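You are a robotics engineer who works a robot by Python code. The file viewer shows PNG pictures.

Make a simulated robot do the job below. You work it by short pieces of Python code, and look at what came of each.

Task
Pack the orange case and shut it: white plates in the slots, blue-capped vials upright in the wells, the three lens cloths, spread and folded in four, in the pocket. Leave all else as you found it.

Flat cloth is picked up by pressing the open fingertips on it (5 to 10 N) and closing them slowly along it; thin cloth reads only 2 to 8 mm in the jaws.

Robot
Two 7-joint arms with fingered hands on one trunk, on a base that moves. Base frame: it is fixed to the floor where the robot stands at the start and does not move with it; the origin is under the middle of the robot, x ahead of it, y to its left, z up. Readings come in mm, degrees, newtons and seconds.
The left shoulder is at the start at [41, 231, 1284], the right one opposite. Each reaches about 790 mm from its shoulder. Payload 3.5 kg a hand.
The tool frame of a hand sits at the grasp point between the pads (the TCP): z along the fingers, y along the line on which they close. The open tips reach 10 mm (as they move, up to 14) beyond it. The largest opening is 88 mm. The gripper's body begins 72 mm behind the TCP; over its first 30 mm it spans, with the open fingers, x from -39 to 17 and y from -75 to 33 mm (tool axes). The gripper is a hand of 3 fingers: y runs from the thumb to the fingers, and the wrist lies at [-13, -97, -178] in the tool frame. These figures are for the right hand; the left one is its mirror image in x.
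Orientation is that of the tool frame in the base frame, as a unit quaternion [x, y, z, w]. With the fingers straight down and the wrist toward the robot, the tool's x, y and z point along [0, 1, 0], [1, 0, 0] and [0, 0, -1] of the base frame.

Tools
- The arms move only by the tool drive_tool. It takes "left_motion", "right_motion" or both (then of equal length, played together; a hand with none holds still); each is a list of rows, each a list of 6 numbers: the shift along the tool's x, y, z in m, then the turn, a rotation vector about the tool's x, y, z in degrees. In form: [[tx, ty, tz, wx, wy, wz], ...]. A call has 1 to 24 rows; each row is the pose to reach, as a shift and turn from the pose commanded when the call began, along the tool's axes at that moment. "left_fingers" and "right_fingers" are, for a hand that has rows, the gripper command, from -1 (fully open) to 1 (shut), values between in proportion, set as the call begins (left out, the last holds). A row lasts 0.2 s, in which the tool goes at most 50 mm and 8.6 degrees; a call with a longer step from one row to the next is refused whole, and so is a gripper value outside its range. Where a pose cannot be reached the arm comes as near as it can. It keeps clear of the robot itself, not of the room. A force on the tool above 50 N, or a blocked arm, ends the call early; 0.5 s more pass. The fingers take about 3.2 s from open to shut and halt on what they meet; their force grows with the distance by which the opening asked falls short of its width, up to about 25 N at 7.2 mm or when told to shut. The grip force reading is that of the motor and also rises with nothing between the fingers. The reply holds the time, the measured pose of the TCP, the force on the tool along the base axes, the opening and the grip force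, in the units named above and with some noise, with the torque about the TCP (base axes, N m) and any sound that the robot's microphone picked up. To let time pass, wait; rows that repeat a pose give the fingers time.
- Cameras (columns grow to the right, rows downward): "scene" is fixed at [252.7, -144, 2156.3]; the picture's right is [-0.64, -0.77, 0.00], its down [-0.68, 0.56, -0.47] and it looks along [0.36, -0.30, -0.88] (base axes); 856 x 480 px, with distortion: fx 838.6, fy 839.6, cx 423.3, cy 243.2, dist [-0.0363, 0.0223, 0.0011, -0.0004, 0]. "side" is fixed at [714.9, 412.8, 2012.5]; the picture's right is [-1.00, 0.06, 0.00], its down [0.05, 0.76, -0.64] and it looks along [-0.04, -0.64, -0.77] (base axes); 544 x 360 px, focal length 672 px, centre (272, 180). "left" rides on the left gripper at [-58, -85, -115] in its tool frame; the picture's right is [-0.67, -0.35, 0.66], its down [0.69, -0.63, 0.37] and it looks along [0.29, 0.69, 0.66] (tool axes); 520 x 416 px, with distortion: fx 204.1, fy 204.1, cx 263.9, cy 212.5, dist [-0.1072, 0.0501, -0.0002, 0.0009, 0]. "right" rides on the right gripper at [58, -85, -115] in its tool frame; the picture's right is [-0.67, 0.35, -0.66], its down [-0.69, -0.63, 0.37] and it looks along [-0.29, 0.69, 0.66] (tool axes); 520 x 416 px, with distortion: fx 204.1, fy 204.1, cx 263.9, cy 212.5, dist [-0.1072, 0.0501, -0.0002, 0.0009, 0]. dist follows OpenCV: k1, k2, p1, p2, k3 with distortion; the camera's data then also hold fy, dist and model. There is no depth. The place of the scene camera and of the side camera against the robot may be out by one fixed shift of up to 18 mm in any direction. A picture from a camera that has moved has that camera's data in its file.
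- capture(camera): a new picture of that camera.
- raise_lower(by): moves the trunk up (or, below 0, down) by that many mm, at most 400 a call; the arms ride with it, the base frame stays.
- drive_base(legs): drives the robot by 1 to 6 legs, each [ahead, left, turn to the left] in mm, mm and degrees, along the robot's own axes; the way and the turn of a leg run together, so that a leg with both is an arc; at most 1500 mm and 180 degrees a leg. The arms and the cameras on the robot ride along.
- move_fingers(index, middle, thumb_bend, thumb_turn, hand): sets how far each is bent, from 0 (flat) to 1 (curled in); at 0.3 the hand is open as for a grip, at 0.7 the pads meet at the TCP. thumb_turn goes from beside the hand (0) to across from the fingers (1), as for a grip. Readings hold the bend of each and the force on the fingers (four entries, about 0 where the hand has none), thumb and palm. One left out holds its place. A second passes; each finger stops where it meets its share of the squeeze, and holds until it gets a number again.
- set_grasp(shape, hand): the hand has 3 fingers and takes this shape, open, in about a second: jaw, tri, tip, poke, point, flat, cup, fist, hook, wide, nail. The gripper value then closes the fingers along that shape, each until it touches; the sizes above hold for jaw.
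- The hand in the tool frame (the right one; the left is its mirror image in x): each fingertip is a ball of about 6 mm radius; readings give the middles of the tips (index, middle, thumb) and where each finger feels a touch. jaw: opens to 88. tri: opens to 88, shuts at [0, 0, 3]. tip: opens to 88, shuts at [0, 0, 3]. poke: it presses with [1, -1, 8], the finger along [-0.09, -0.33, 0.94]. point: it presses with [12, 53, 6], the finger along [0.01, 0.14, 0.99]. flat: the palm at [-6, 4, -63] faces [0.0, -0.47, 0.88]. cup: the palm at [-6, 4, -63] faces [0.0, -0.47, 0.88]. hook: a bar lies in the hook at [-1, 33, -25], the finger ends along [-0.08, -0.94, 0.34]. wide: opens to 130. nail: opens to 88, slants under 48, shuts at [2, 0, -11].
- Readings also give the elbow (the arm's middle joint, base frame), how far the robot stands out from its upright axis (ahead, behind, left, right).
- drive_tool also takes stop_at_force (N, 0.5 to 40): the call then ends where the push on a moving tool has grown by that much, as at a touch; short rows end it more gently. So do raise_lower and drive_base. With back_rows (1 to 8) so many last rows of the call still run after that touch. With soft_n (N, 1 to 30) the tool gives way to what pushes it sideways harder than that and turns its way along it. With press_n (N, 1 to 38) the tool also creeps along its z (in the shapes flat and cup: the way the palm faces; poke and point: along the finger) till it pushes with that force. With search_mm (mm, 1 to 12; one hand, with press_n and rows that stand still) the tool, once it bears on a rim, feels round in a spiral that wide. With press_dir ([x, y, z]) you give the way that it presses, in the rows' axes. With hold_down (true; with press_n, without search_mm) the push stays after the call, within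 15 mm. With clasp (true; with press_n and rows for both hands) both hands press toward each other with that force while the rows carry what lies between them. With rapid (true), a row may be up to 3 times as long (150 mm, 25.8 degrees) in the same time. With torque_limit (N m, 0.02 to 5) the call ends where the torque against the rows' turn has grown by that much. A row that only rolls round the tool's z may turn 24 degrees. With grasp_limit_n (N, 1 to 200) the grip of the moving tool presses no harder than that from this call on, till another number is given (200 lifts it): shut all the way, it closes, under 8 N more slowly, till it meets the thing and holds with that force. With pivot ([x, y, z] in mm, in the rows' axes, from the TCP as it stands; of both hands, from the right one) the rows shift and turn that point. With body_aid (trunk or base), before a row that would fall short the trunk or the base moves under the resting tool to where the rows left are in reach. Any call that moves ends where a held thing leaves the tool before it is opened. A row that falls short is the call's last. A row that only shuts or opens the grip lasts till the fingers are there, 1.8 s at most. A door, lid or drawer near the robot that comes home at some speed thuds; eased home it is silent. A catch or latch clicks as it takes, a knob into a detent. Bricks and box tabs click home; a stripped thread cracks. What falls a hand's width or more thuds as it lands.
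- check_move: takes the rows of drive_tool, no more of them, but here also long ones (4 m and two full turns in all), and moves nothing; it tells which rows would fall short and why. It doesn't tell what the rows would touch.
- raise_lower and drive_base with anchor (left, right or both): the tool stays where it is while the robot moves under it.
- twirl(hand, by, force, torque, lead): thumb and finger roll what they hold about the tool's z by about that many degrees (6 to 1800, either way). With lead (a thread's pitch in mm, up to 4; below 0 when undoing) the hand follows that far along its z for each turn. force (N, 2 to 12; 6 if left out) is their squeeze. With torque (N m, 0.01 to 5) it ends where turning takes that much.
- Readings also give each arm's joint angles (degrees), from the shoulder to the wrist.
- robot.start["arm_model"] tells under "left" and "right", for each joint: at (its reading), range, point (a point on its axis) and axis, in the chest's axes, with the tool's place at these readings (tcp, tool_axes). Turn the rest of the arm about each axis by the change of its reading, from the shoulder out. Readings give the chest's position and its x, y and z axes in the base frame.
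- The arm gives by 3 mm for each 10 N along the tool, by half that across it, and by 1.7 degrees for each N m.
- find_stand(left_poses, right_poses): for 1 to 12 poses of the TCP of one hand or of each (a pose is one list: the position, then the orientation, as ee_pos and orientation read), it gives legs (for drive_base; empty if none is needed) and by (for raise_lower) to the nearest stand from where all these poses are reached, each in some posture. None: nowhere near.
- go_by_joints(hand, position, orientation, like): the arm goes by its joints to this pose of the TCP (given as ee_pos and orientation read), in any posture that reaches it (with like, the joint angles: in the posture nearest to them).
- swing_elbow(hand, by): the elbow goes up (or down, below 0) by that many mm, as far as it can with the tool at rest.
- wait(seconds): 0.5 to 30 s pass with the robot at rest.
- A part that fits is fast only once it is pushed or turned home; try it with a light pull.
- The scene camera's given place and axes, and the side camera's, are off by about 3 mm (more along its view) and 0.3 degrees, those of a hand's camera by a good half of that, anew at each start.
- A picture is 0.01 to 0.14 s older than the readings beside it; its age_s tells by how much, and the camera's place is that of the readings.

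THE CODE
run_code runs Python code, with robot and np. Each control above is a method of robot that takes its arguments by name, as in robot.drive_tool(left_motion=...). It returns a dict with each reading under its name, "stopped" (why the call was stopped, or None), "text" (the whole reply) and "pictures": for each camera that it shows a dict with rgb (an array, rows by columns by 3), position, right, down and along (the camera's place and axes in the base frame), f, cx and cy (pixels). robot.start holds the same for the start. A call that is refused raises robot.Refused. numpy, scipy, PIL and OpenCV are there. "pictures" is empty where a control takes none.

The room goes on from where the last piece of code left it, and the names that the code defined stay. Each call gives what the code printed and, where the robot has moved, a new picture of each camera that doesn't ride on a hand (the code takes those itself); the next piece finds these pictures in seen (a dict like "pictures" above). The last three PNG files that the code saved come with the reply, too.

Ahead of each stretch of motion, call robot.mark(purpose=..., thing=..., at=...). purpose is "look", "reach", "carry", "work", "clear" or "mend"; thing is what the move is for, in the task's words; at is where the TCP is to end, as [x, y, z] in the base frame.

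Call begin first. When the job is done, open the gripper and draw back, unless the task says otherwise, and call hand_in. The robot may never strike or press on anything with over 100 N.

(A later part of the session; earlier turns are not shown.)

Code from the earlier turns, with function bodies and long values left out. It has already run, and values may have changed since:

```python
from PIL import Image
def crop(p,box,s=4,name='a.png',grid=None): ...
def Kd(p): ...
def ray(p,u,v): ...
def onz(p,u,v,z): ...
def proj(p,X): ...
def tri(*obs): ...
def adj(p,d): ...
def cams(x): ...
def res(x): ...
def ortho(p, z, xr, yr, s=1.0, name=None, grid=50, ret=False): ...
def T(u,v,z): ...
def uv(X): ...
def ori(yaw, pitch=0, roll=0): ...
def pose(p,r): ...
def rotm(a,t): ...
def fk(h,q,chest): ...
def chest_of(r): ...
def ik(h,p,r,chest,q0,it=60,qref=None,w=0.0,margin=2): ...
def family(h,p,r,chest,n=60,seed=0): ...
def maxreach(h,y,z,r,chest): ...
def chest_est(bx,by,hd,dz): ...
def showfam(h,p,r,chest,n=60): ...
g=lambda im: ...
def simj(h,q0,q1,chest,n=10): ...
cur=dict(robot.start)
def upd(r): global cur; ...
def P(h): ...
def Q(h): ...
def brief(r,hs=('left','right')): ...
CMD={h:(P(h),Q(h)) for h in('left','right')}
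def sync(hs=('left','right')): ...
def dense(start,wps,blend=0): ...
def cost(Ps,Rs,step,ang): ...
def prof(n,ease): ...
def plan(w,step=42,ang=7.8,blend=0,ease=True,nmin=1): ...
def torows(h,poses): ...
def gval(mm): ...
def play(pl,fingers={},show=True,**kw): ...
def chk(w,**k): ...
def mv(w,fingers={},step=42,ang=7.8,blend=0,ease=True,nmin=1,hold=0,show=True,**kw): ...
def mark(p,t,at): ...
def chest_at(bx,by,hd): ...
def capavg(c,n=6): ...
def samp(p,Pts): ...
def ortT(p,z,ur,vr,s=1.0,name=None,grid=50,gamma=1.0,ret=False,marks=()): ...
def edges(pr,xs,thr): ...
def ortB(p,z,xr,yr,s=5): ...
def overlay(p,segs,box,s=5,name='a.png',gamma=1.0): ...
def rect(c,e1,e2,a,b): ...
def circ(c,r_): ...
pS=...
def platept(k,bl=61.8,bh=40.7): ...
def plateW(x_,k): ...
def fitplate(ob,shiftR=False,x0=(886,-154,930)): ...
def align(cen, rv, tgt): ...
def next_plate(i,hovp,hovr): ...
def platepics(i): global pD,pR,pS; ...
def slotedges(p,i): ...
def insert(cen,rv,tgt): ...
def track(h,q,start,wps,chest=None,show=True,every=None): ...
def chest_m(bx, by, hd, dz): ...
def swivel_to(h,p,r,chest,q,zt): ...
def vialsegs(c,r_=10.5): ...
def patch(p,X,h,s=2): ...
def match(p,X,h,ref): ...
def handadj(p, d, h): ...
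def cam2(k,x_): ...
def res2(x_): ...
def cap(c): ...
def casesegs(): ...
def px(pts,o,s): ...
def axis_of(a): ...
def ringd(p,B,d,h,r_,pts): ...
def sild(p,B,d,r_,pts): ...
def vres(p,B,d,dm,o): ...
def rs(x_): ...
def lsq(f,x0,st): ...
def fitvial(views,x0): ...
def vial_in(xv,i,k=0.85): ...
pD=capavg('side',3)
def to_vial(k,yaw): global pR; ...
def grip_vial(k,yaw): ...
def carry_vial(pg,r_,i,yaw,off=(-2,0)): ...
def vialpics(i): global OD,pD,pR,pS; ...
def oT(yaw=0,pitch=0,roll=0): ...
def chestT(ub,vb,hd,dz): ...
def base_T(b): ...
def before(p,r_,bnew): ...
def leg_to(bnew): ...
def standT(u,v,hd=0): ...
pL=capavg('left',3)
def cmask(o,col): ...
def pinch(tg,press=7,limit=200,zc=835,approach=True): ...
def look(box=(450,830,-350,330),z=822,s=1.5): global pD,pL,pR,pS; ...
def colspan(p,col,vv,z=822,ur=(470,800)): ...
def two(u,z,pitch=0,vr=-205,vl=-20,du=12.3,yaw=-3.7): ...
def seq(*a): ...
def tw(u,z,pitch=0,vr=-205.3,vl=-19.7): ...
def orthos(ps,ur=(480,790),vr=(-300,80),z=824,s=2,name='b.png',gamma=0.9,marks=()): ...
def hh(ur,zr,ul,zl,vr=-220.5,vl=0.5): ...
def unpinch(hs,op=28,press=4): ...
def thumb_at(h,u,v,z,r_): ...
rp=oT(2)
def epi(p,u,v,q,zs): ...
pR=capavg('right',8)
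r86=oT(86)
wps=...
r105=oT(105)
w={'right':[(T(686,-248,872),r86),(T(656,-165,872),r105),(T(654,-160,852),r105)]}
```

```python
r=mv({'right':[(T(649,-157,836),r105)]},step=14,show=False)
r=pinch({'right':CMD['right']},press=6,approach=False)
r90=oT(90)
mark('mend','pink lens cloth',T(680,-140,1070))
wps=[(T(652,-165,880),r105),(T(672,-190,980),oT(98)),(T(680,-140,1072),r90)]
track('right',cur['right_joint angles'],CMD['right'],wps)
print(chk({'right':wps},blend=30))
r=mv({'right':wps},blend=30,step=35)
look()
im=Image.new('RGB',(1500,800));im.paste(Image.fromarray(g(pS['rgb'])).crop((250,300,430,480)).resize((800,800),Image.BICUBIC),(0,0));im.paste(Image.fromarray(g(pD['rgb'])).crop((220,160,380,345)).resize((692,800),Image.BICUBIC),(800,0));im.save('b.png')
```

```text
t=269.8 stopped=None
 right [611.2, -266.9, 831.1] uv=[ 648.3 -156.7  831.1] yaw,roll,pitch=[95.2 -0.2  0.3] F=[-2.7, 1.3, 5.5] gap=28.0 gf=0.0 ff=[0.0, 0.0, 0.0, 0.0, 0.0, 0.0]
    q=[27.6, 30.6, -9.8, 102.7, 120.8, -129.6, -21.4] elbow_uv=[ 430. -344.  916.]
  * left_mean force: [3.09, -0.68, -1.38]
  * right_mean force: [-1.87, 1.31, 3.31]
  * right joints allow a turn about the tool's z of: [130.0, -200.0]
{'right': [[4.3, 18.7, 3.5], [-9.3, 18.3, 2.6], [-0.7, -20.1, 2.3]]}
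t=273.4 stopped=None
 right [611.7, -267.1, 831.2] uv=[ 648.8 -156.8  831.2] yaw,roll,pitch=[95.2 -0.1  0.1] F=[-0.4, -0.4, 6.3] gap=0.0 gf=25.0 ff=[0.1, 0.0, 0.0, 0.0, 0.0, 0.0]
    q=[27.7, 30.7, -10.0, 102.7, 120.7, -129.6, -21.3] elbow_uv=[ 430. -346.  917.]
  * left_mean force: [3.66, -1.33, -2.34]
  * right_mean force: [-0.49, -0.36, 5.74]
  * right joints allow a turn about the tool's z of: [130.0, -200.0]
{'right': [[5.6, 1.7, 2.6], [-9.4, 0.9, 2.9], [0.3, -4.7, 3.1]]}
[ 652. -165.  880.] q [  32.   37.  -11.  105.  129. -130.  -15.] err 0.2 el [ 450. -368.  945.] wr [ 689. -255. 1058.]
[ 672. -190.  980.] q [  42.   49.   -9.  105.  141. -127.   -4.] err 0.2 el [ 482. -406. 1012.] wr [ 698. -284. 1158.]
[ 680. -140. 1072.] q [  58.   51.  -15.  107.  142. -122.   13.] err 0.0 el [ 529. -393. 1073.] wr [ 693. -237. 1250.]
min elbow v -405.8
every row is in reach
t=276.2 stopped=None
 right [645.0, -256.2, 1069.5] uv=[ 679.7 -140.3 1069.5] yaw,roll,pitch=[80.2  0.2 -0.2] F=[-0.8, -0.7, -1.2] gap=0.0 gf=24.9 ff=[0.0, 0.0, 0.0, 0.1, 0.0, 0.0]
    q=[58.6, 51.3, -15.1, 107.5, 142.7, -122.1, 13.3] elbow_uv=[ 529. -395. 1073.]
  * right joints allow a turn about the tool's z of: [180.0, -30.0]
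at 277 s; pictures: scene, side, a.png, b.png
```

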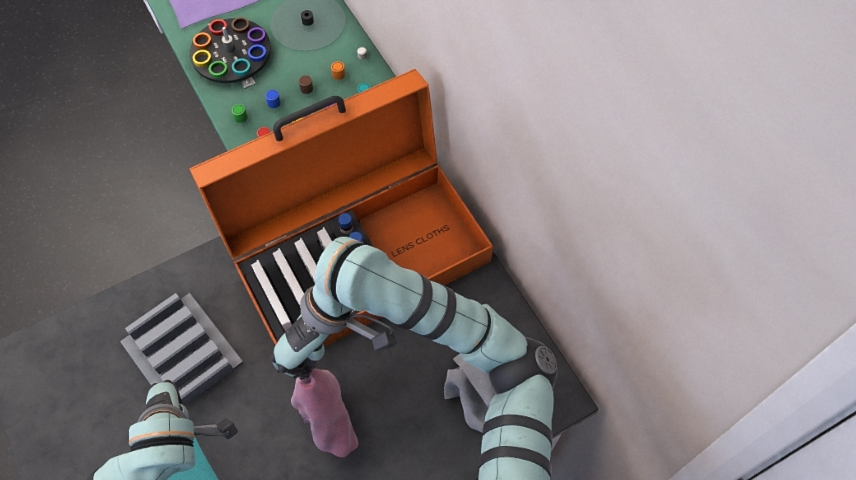

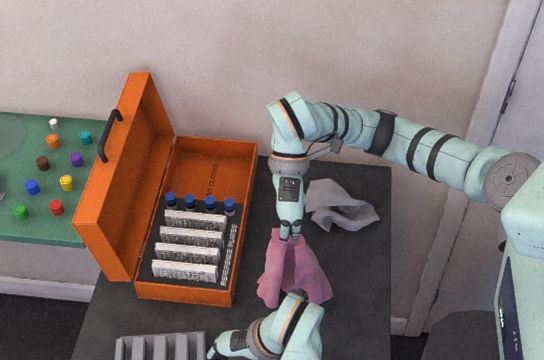

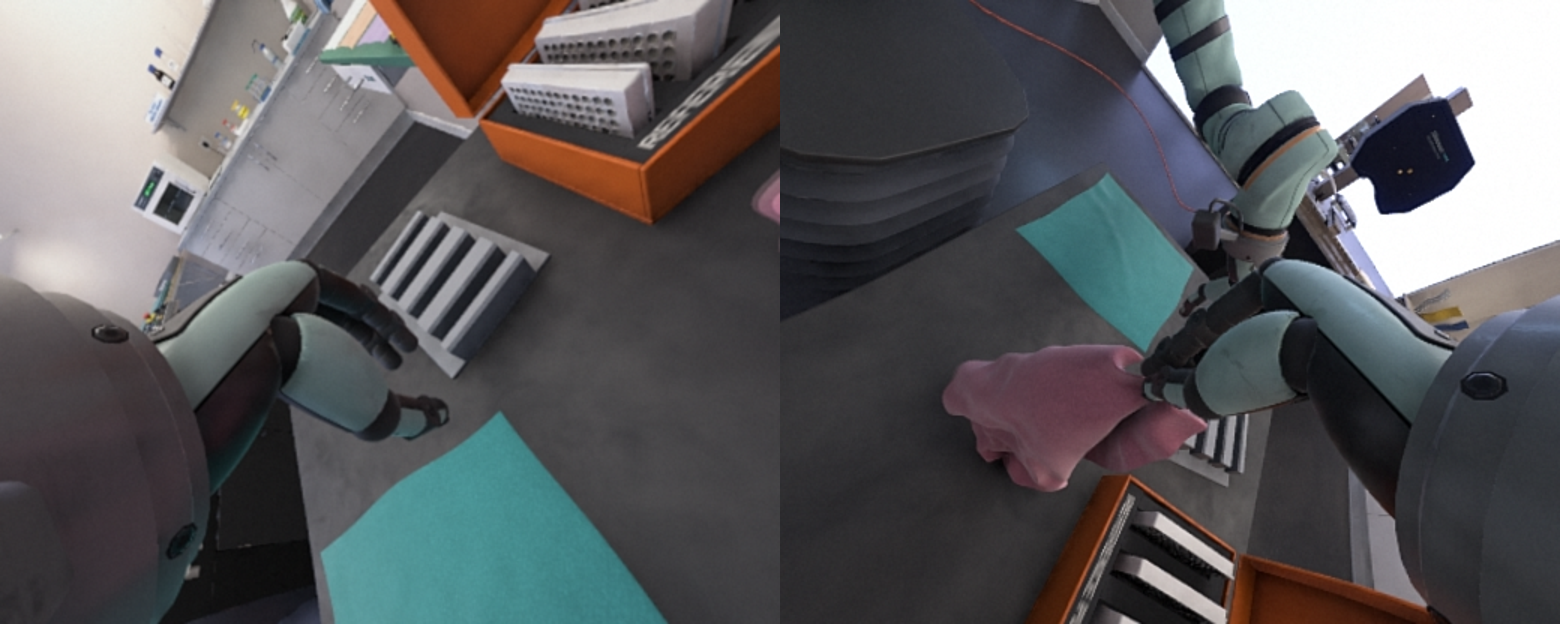

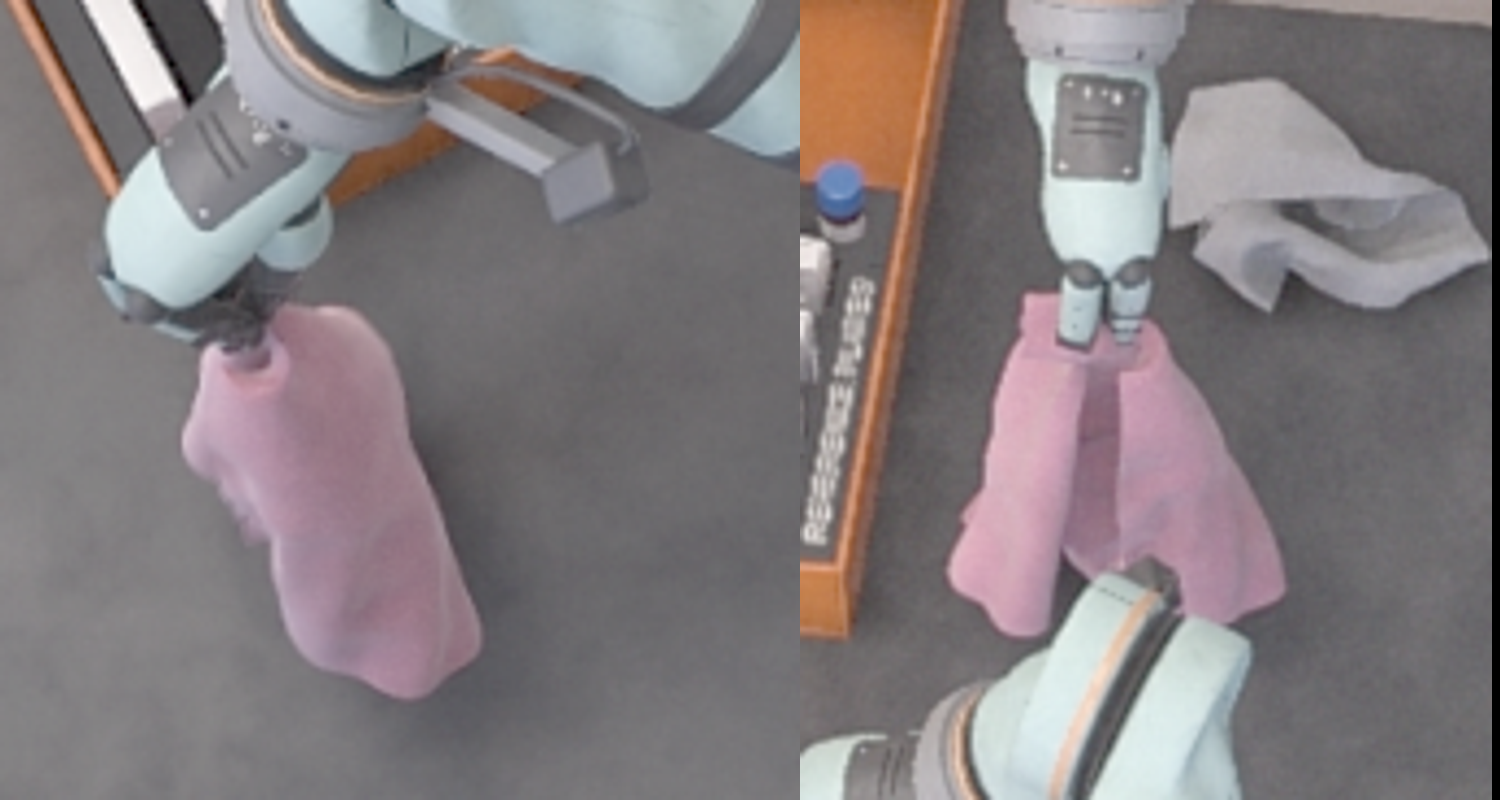

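```python
a=crop({'rgb':g(pR['rgb'])},(90,210,300,340),5,None,20);b=crop({'rgb':g(pD['rgb'])},(245,215,345,320),6,None,10)
im=Image.new('RGB',(1650,650));im.paste(a,(0,0));im.paste(b,(1050,0));im.save('a.png')
for pt in [(342,457),(358,444),(320,450),(292,403)]:
    print(pt)
    for l in epi(pS,*pt,[pR,pD],(1000,960,920,890,860,830)): print('  ',l)
```

```text
(342, 457)
   (1000, [567.0, -134.0], [[119.4, 179.9], [352.9, 264.6]])
   (960, [577.0, -135.0], [[120.2, 206.6], [345.5, 275.6]])
   (920, [587.0, -136.0], [[121.1, 226.6], [338.4, 285.9]])
   (890, [594.0, -137.0], [[121.6, 238.5], [333.3, 293.4]])
   (860, [602.0, -138.0], [[122.1, 248.5], [328.4, 300.6]])
   (830, [610.0, -139.0], [[122.6, 257.0], [323.7, 307.5]])
(358, 444)
   (1000, [572.0, -161.0], [[96.0, 203.1], [350.6, 251.5]])
   (960, [582.0, -163.0], [[100.1, 229.3], [343.2, 262.2]])
   (920, [593.0, -165.0], [[103.3, 248.5], [336.2, 272.3]])
   (890, [600.0, -167.0], [[105.2, 259.8], [331.2, 279.6]])
   (860, [608.0, -168.0], [[106.8, 269.2], [326.4, 286.6]])
   (830, [616.0, -170.0], [[108.2, 277.1], [321.8, 293.3]])
(320, 450)
   (1000, [590.0, -111.0], [[158.1, 185.5], [339.1, 274.0]])
   (960, [601.0, -112.0], [[154.8, 209.2], [331.4, 285.1]])
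   (920, [612.0, -112.0], [[152.5, 227.3], [324.2, 295.7]])
   (890, [620.0, -113.0], [[151.2, 238.3], [319.0, 303.2]])
   (860, [628.0, -113.0], [[150.1, 247.6], [314.0, 310.5]])
   (830, [636.0, -113.0], [[149.2, 255.5], [309.2, 317.6]])
(292, 403)
   (1000, [669.0, -106.0], [[219.9, 236.1], [293.8, 272.3]])
   (960, [683.0, -106.0], [[211.3, 252.8], [285.9, 283.4]])
   (920, [697.0, -107.0], [[204.7, 265.7], [278.3, 293.9]])
   (890, [707.0, -107.0], [[200.6, 273.5], [272.9, 301.4]])
   (860, [717.0, -107.0], [[197.2, 280.3], [267.7, 308.7]])
   (830, [727.0, -107.0], [[194.3, 286.1], [262.7, 315.7]])
at 277 s; pictures: a.png
```

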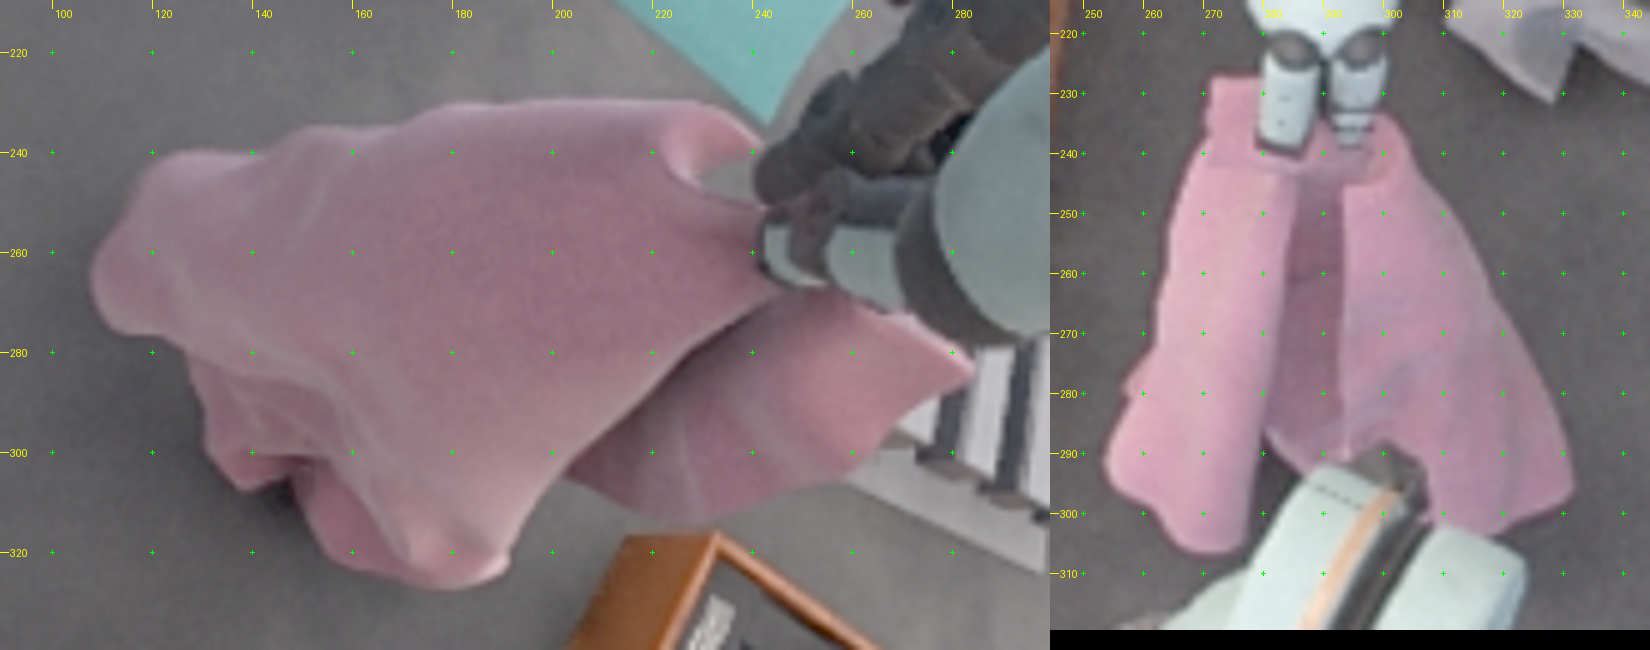

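```python
mark('work','pink lens cloth',T(700,-315,922))
wps=[(T(698,-120,1030),r90),(T(700,-190,965),r90),(T(700,-315,922),r90)]
track('right',cur['right_joint angles'],CMD['right'],wps)
r=mv({'right':wps},blend=30,step=28)
look()
orthos([pR,pS,pD],(570,800),(-360,-100),824,3)
```

```text
[ 698. -120. 1030.] q [  56.   44.  -16.  104.  134. -122.    9.] err 0.2 el [ 535. -370. 1040.] wr [ 710. -217. 1208.]
[ 700. -190.  965.] q [  42.   46.   -9.  102.  132. -124.   -4.] err 0.2 el [ 487. -394. 1001.] wr [ 713. -287. 1143.]
[ 700. -315.  922.] q [  33.   51.    1.   88.  138. -132.  -21.] err 0.0 el [ 444. -427.  999.] wr [ 713. -412. 1100.]
min elbow v -427.2
t=279.7 stopped=None
 right [633.8, -432.1, 920.2] uv=[ 699.2 -315.5  920.2] yaw,roll,pitch=[80.2  0.1 -0.2] F=[0.6, 0.9, -1.7] gap=0.0 gf=25.1 ff=[0.1, 0.1, 0.0, 0.0, 0.1, 0.1]
    q=[33.0, 51.7, 0.9, 89.2, 138.1, -131.3, -20.6] elbow_uv=[ 441. -429. 1000.]
  * right joints allow a turn about the tool's z of: [130.0, -40.0]
at 280 s; pictures: scene, side, a.png, b.png
```

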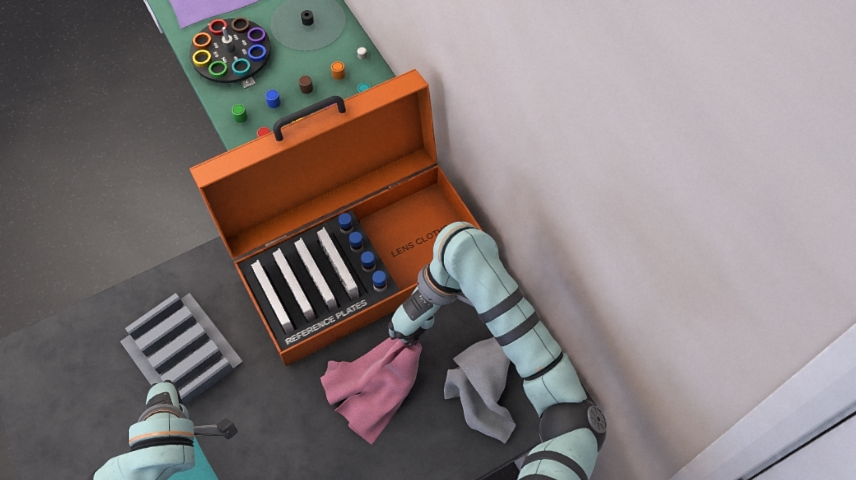

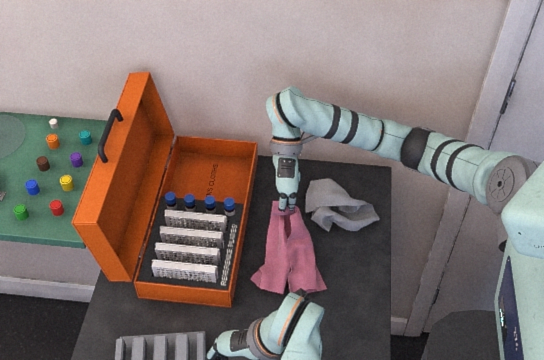

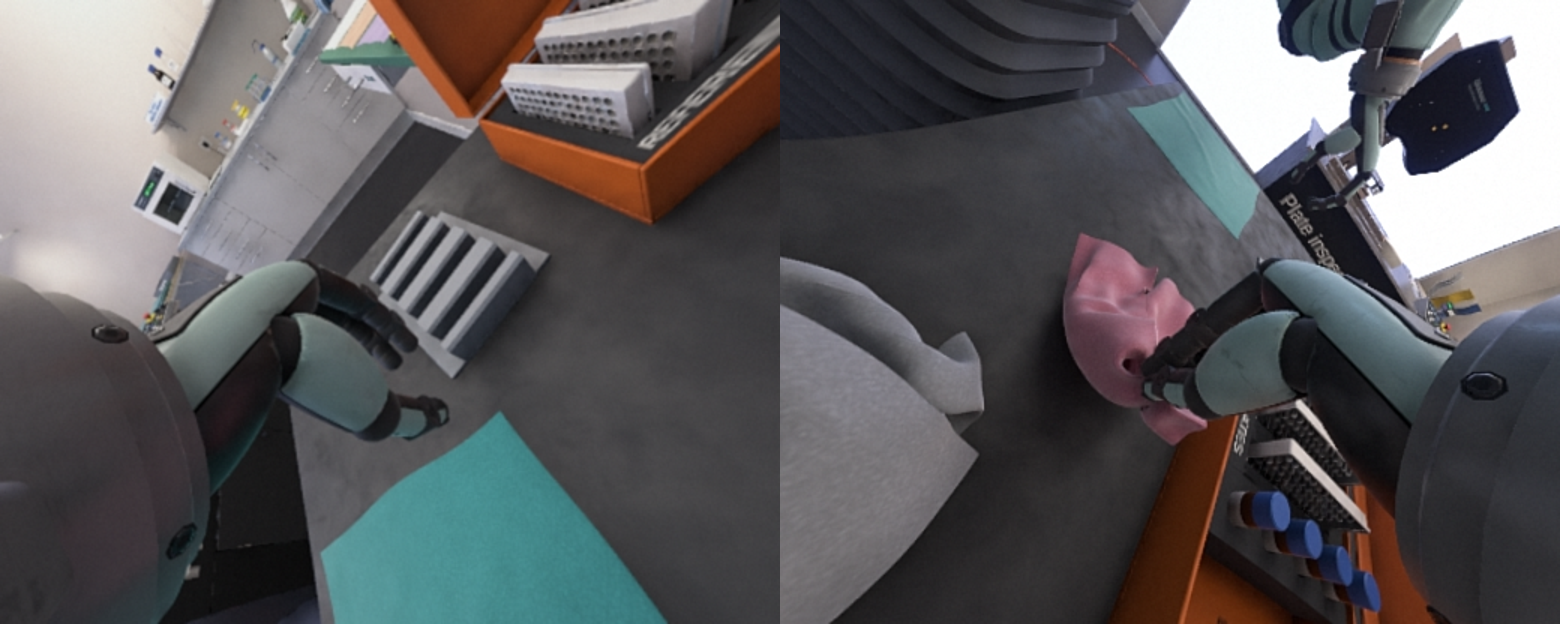

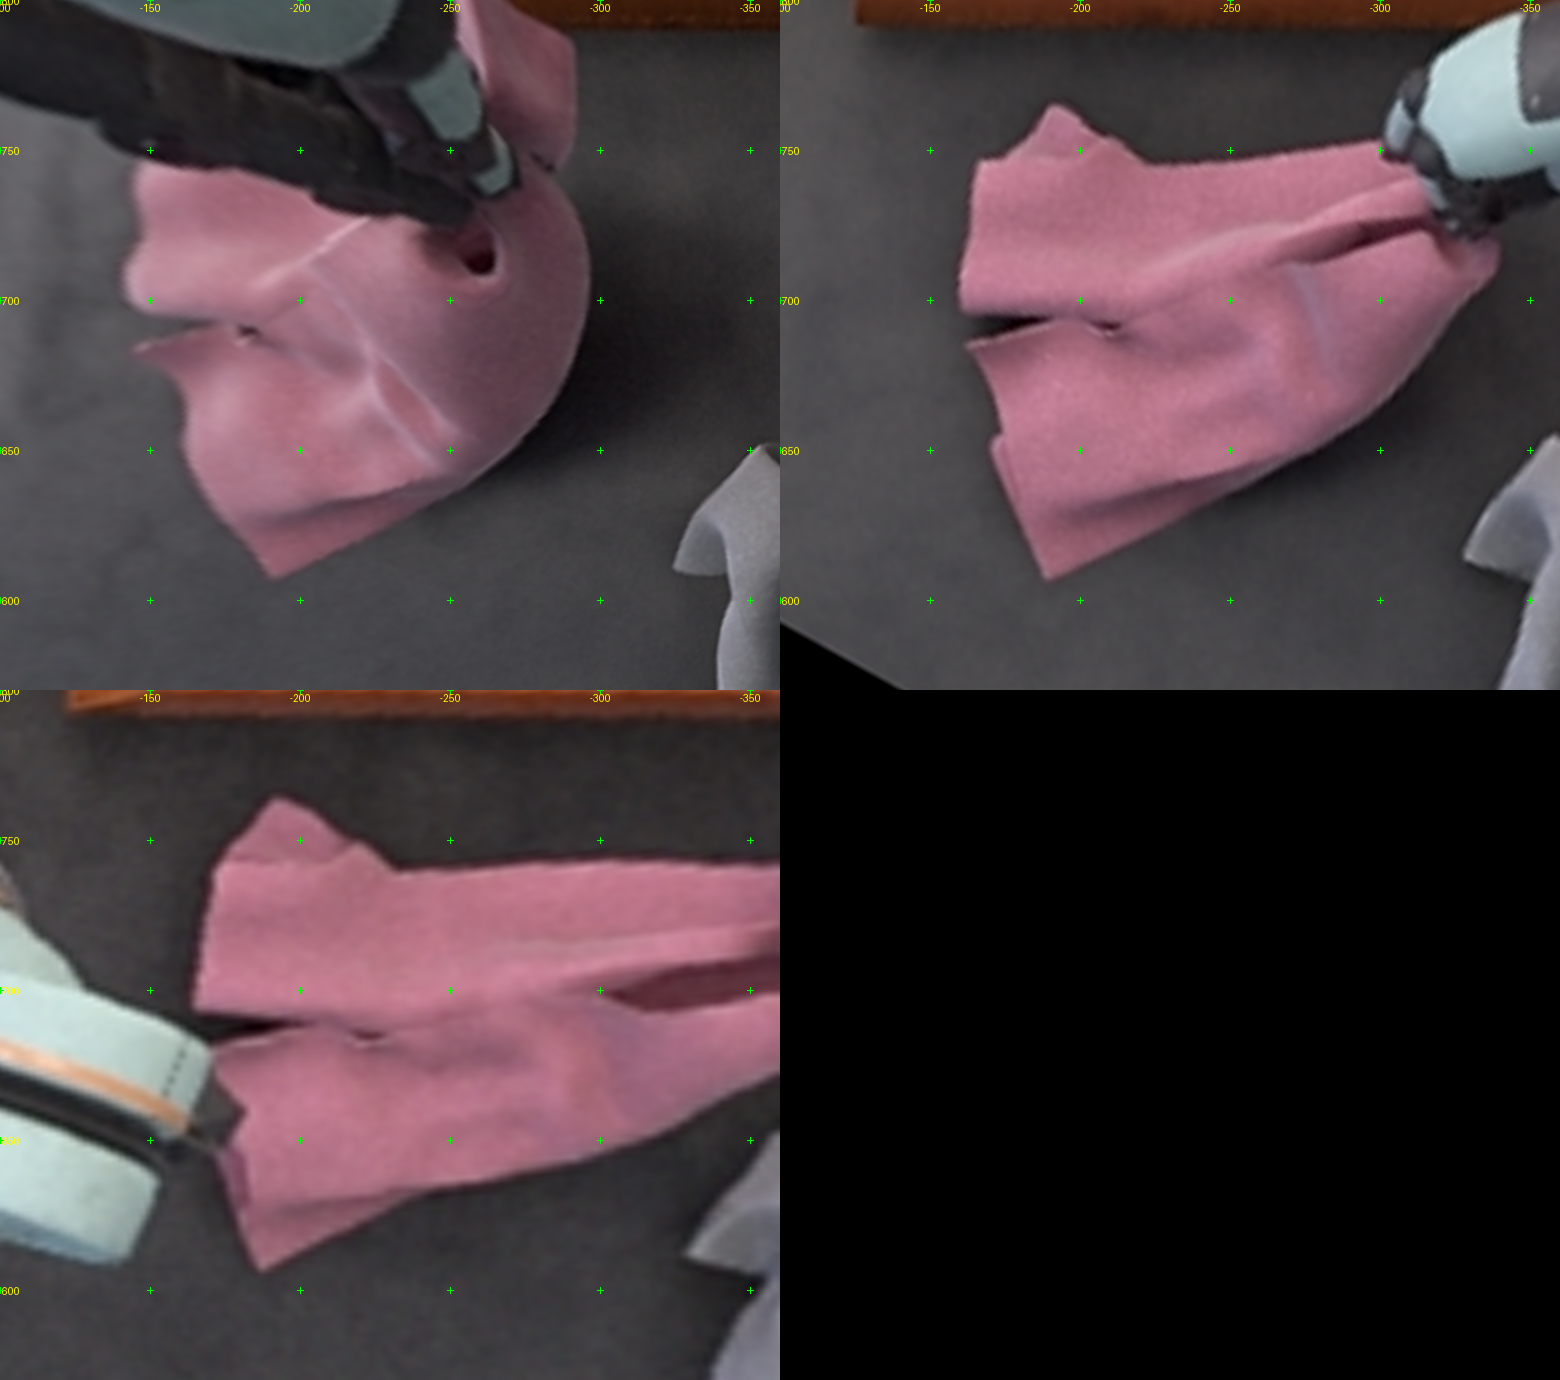

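```python
pR=capavg('right',8);pS=capavg('scene',8);pD=capavg('side',8)
def zoom(p,box,s,lo=0,hi=255,ch=None):
    x0,y0,x1,y1=box;a=p['rgb'][y0:y1,x0:x1].astype(float);a=np.clip((a-lo)/(hi-lo),0,1)
    return Image.fromarray((255*a).astype('u1')).resize((int((x1-x0)*s),int((y1-y0)*s)),Image.LANCZOS)
im=Image.new('RGB',(1700,1000));im.paste(zoom(pR,(180,145,300,305),6.2,20,220),(0,0));im.paste(zoom(pS,(312,325,432,452),7.8,20,220),(760,0));im.save('a.png')
zoom(pD,(240,190,340,305),8,20,220).save('b.png')
```

```text
at 280 s; pictures: a.png, b.png
```

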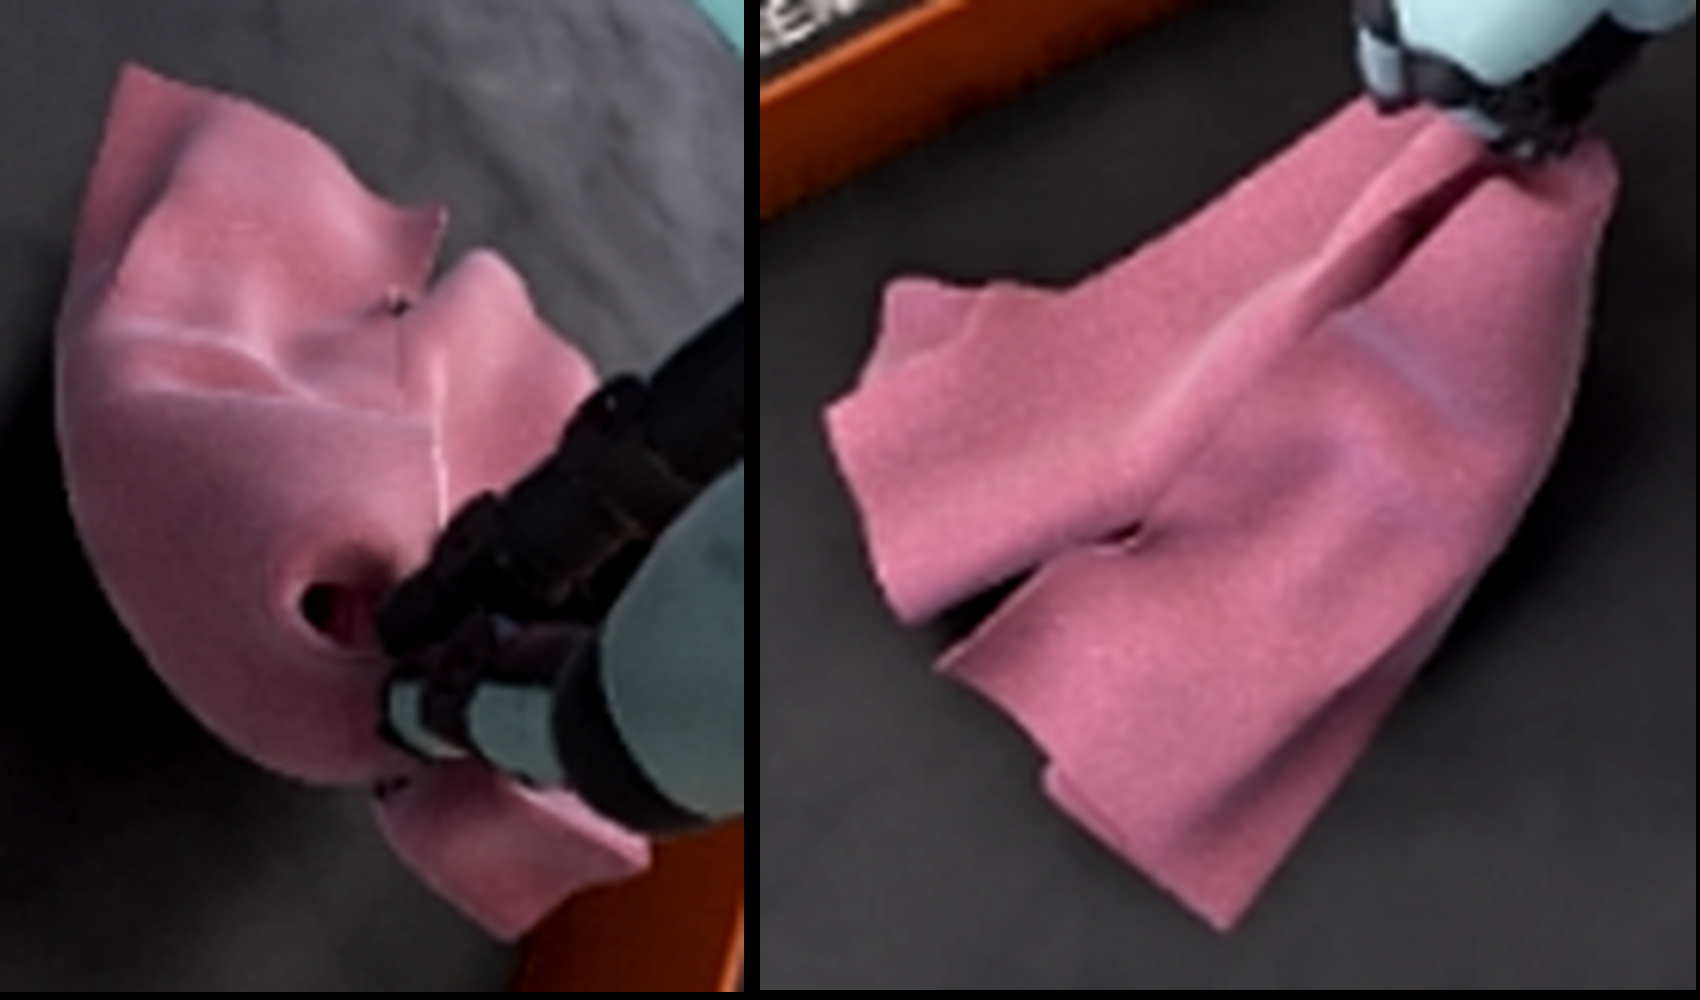

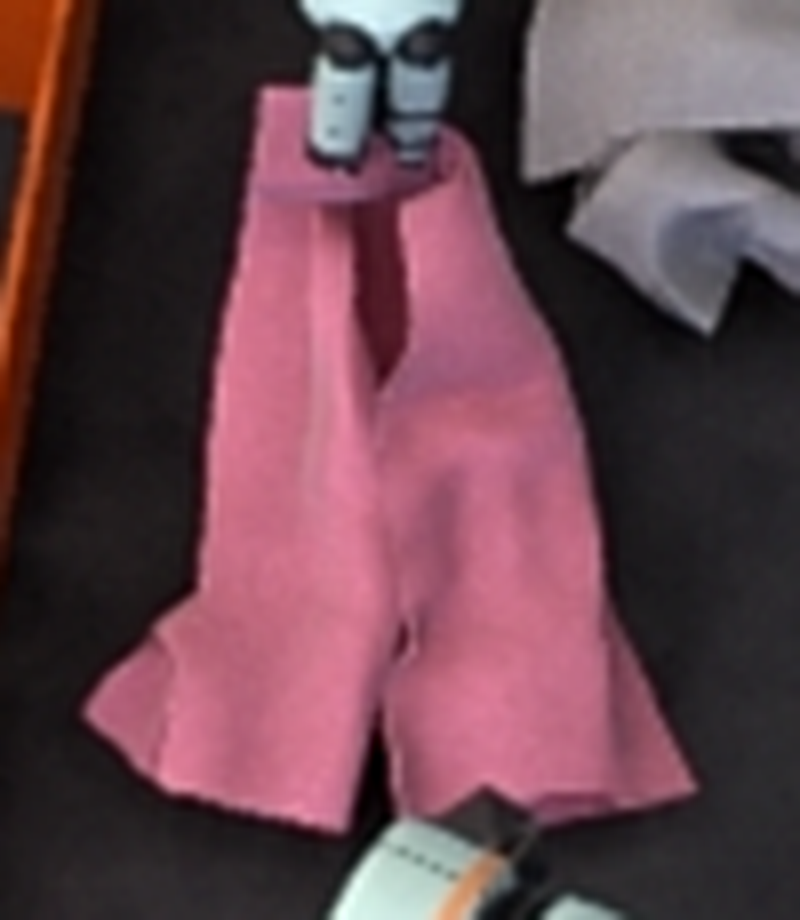

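```python
sync(['left'])
wl=[(T(715,0,940),oT(-35)),(T(665,-100,885),oT(-80))]
track('left',cur['left_joint angles'],CMD['left'],wl)
print(chk({'left':wl},blend=30))
```

```text
[715.  -0. 940.] q [  65.   27.  -50.  108.   72. -101.   74.] err 0.0 el [ 574.  330. 1028.] wr [ 643.   66. 1118.]
[ 665. -100.  885.] q [ 65.  14. -55.  91.  82. -80.  19.] err 0.0 el [ 570.  264. 1006.] wr [ 661.   -2. 1063.]
min elbow v 264.1
every row is in reach
at 280 s; pictures: scene, side
```

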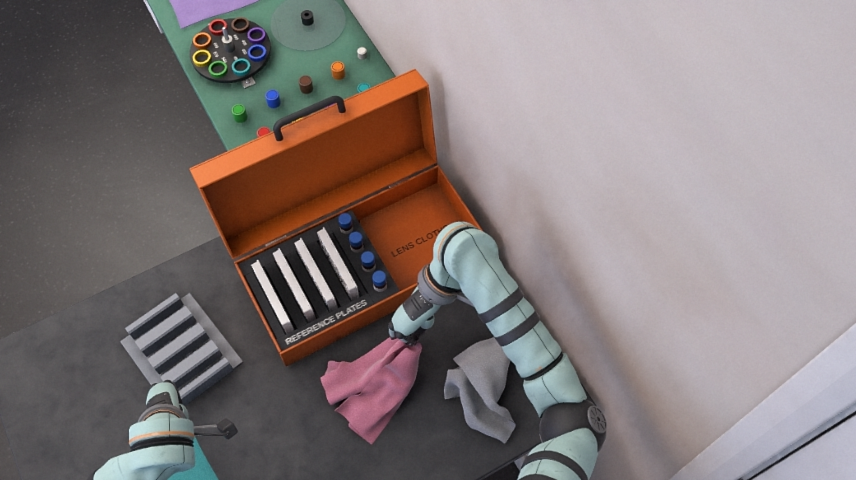

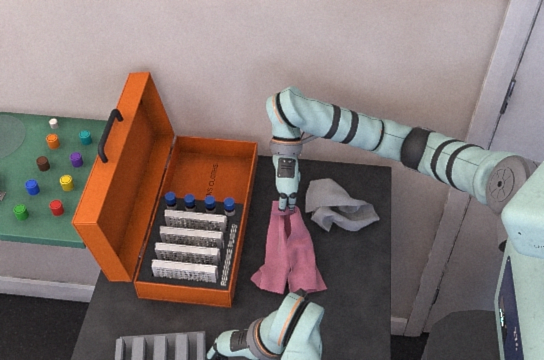

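```python
mark('mend','pink lens cloth',T(728,-135,878))
wl=[(T(735,-20,935),oT(-35)),(T(728,-135,878),oT(-78))]
print(chk({'left':wl},blend=30))
r=mv({'left':wl},blend=30)
pL=capavg('left',6);pD=capavg('side',3)
Image.fromarray(g(pL['rgb'])).resize((1300,1040),Image.LANCZOS).save('a.png')
orthos([pL],(570,800),(-360,-100),824,4)
```

```text
every row is in reach
t=283.2 stopped=None
 left [694.5, -259.2, 878.2] uv=[ 729.  -134.7  878.2] yaw,roll,pitch=[-87.8   0.1  -0.1] F=[4.4, -0.8, -0.8] gap=27.2 gf=0.0 ff=[0.1, 0.0, 0.0, 0.0, 0.0, 0.0]
    q=[71.7, 6.3, -52.7, 68.2, 83.9, -74.0, 6.5] elbow_uv=[ 576.  213. 1031.]
  * left joints allow a turn about the tool's z of: [40.0, -90.0]
at 283 s; pictures: scene, side, a.png, b.png
```

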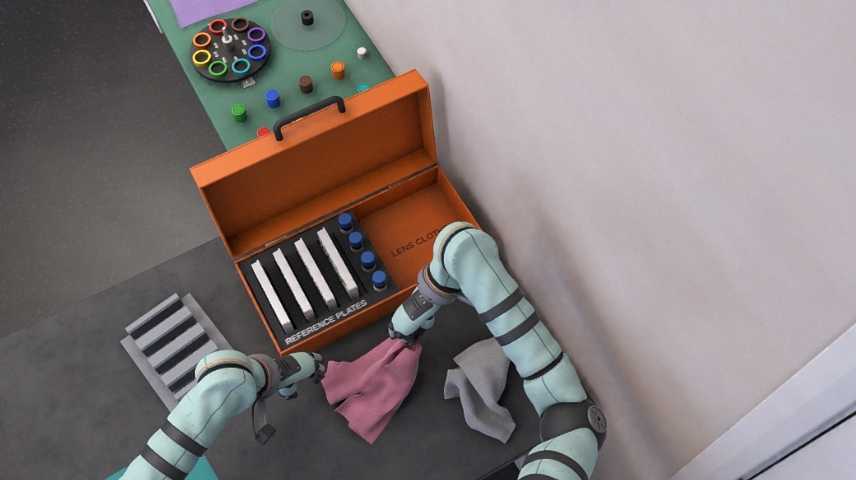

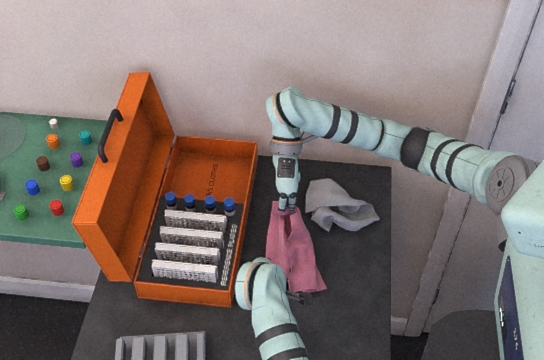

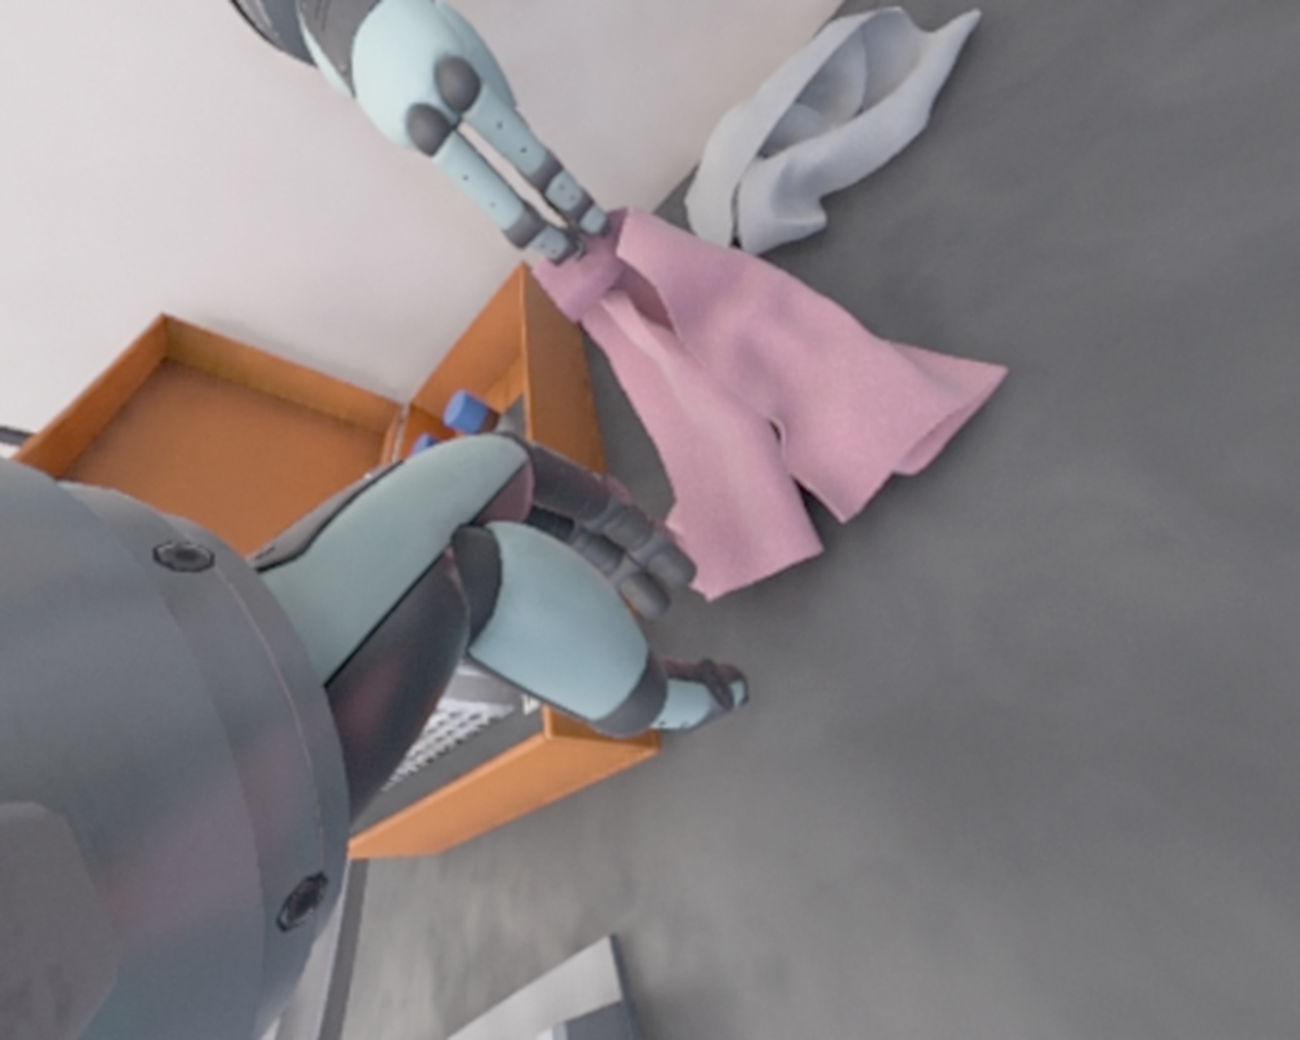

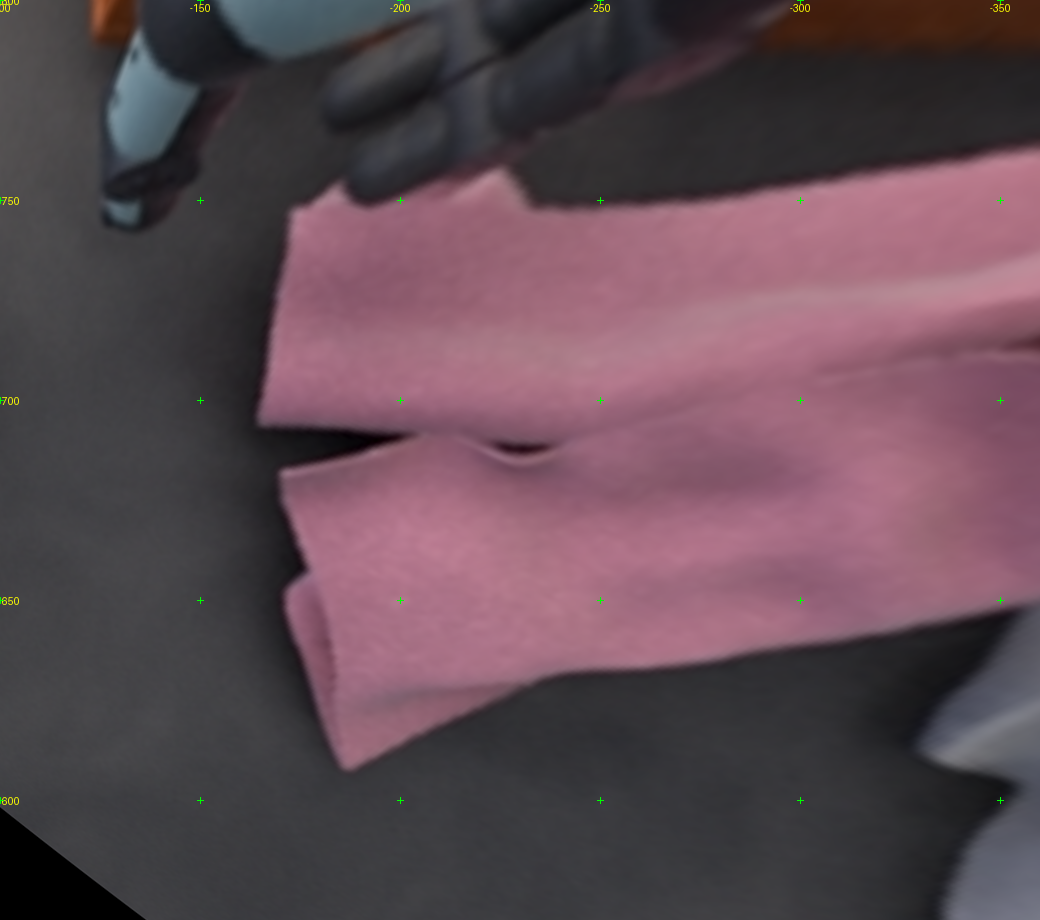

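```python
a=crop({'rgb':g(pL['rgb'])},(270,130,410,250),7,None,10);a.save('a.png')
for n,o in dict(c1=[(pL,336.7,208.5),(pS,334,410.3),(pR,251.3,178)],c2=[(pL,328.5,219.5),(pS,328.5,404.5),(pD,283,293.5)],c3=[(pL,284,239.5),(pS,320.3,377.5),(pD,260.5,290)],f1=[(pL,403,147.5),(pS,371.3,444),(pR,200.8,155)],f2=[(pL,365,189.5),(pS,348.5,424.5)]).items():
    X,e=tri(*o);print(n,uv(X),e)
```

```text
c1 [ 680.4 -161.2  837.9] [0.5, 0.3, 0.2]
c2 [ 692.5 -157.4  836.7] [1.5, 1.4, 0.1]
c3 [ 740.4 -165.   833.5] [1.2, 2.1, 3.1]
f1 [ 607.3 -188.1  821.6] [0.9, 1.0, 0.6]
f2 [ 652.6 -171.6  823.1] [0.3, 0.3]
at 283 s; pictures: a.png
```

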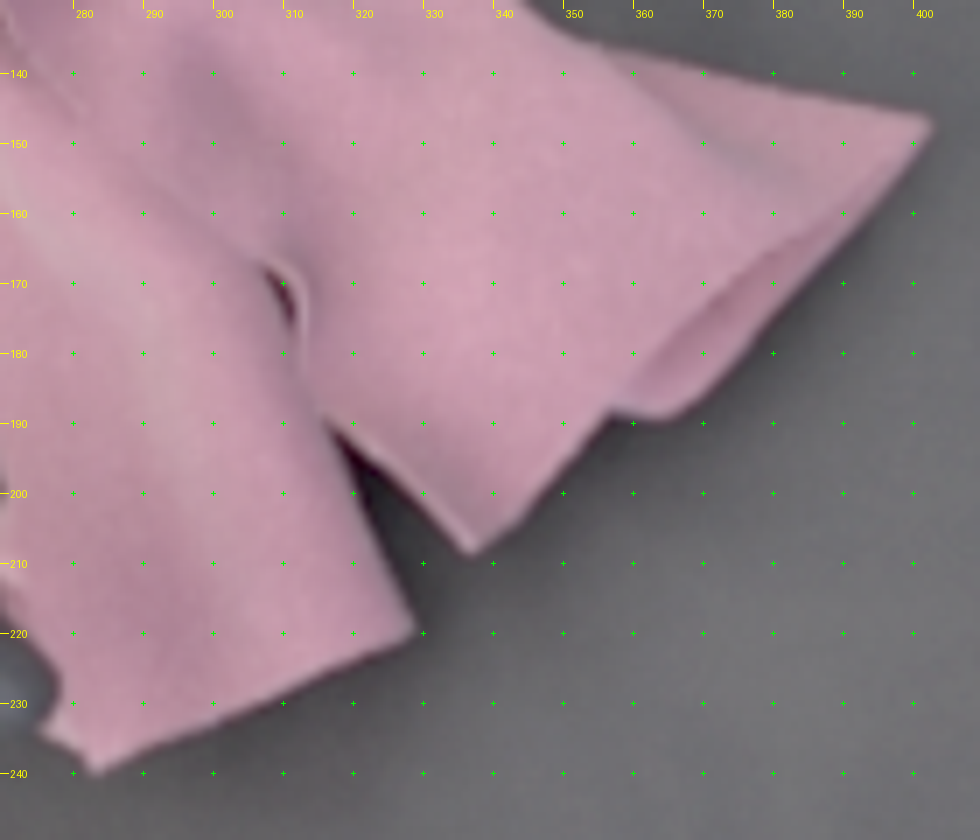

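```python
rc=oT(-108,35)
tc=T(675,-173,841.5);fw=rc.apply([0,1,0])*[1,1,0];fw/=np.linalg.norm(fw)
wl=[(tc-45*fw+[0,0,18],rc),(tc-22*fw+[0,0,2],rc)]
track('left',cur['left_joint angles'],CMD['left'],wl+[(tc,rc)])
print(chk({'left':wl+[(tc,rc)]},blend=10))
```

```text
[ 689. -130.  860.] q [ 56.   2. -34.  56. 122. -81. -57.] err 0.2 el [534. 219. 963.] wr [757.  38. 950.]
[ 682. -152.  844.] q [ 56.  -2. -35.  50. 121. -79. -61.] err 0.2 el [530. 199. 965.] wr [750.  16. 934.]
[ 675. -173.  842.] q [ 58.  -5. -35.  47. 119. -77. -62.] err 0.2 el [528. 182. 969.] wr [743.  -4. 932.]
min elbow v 182.4
every row is in reach
at 283 s; pictures: scene, side
```

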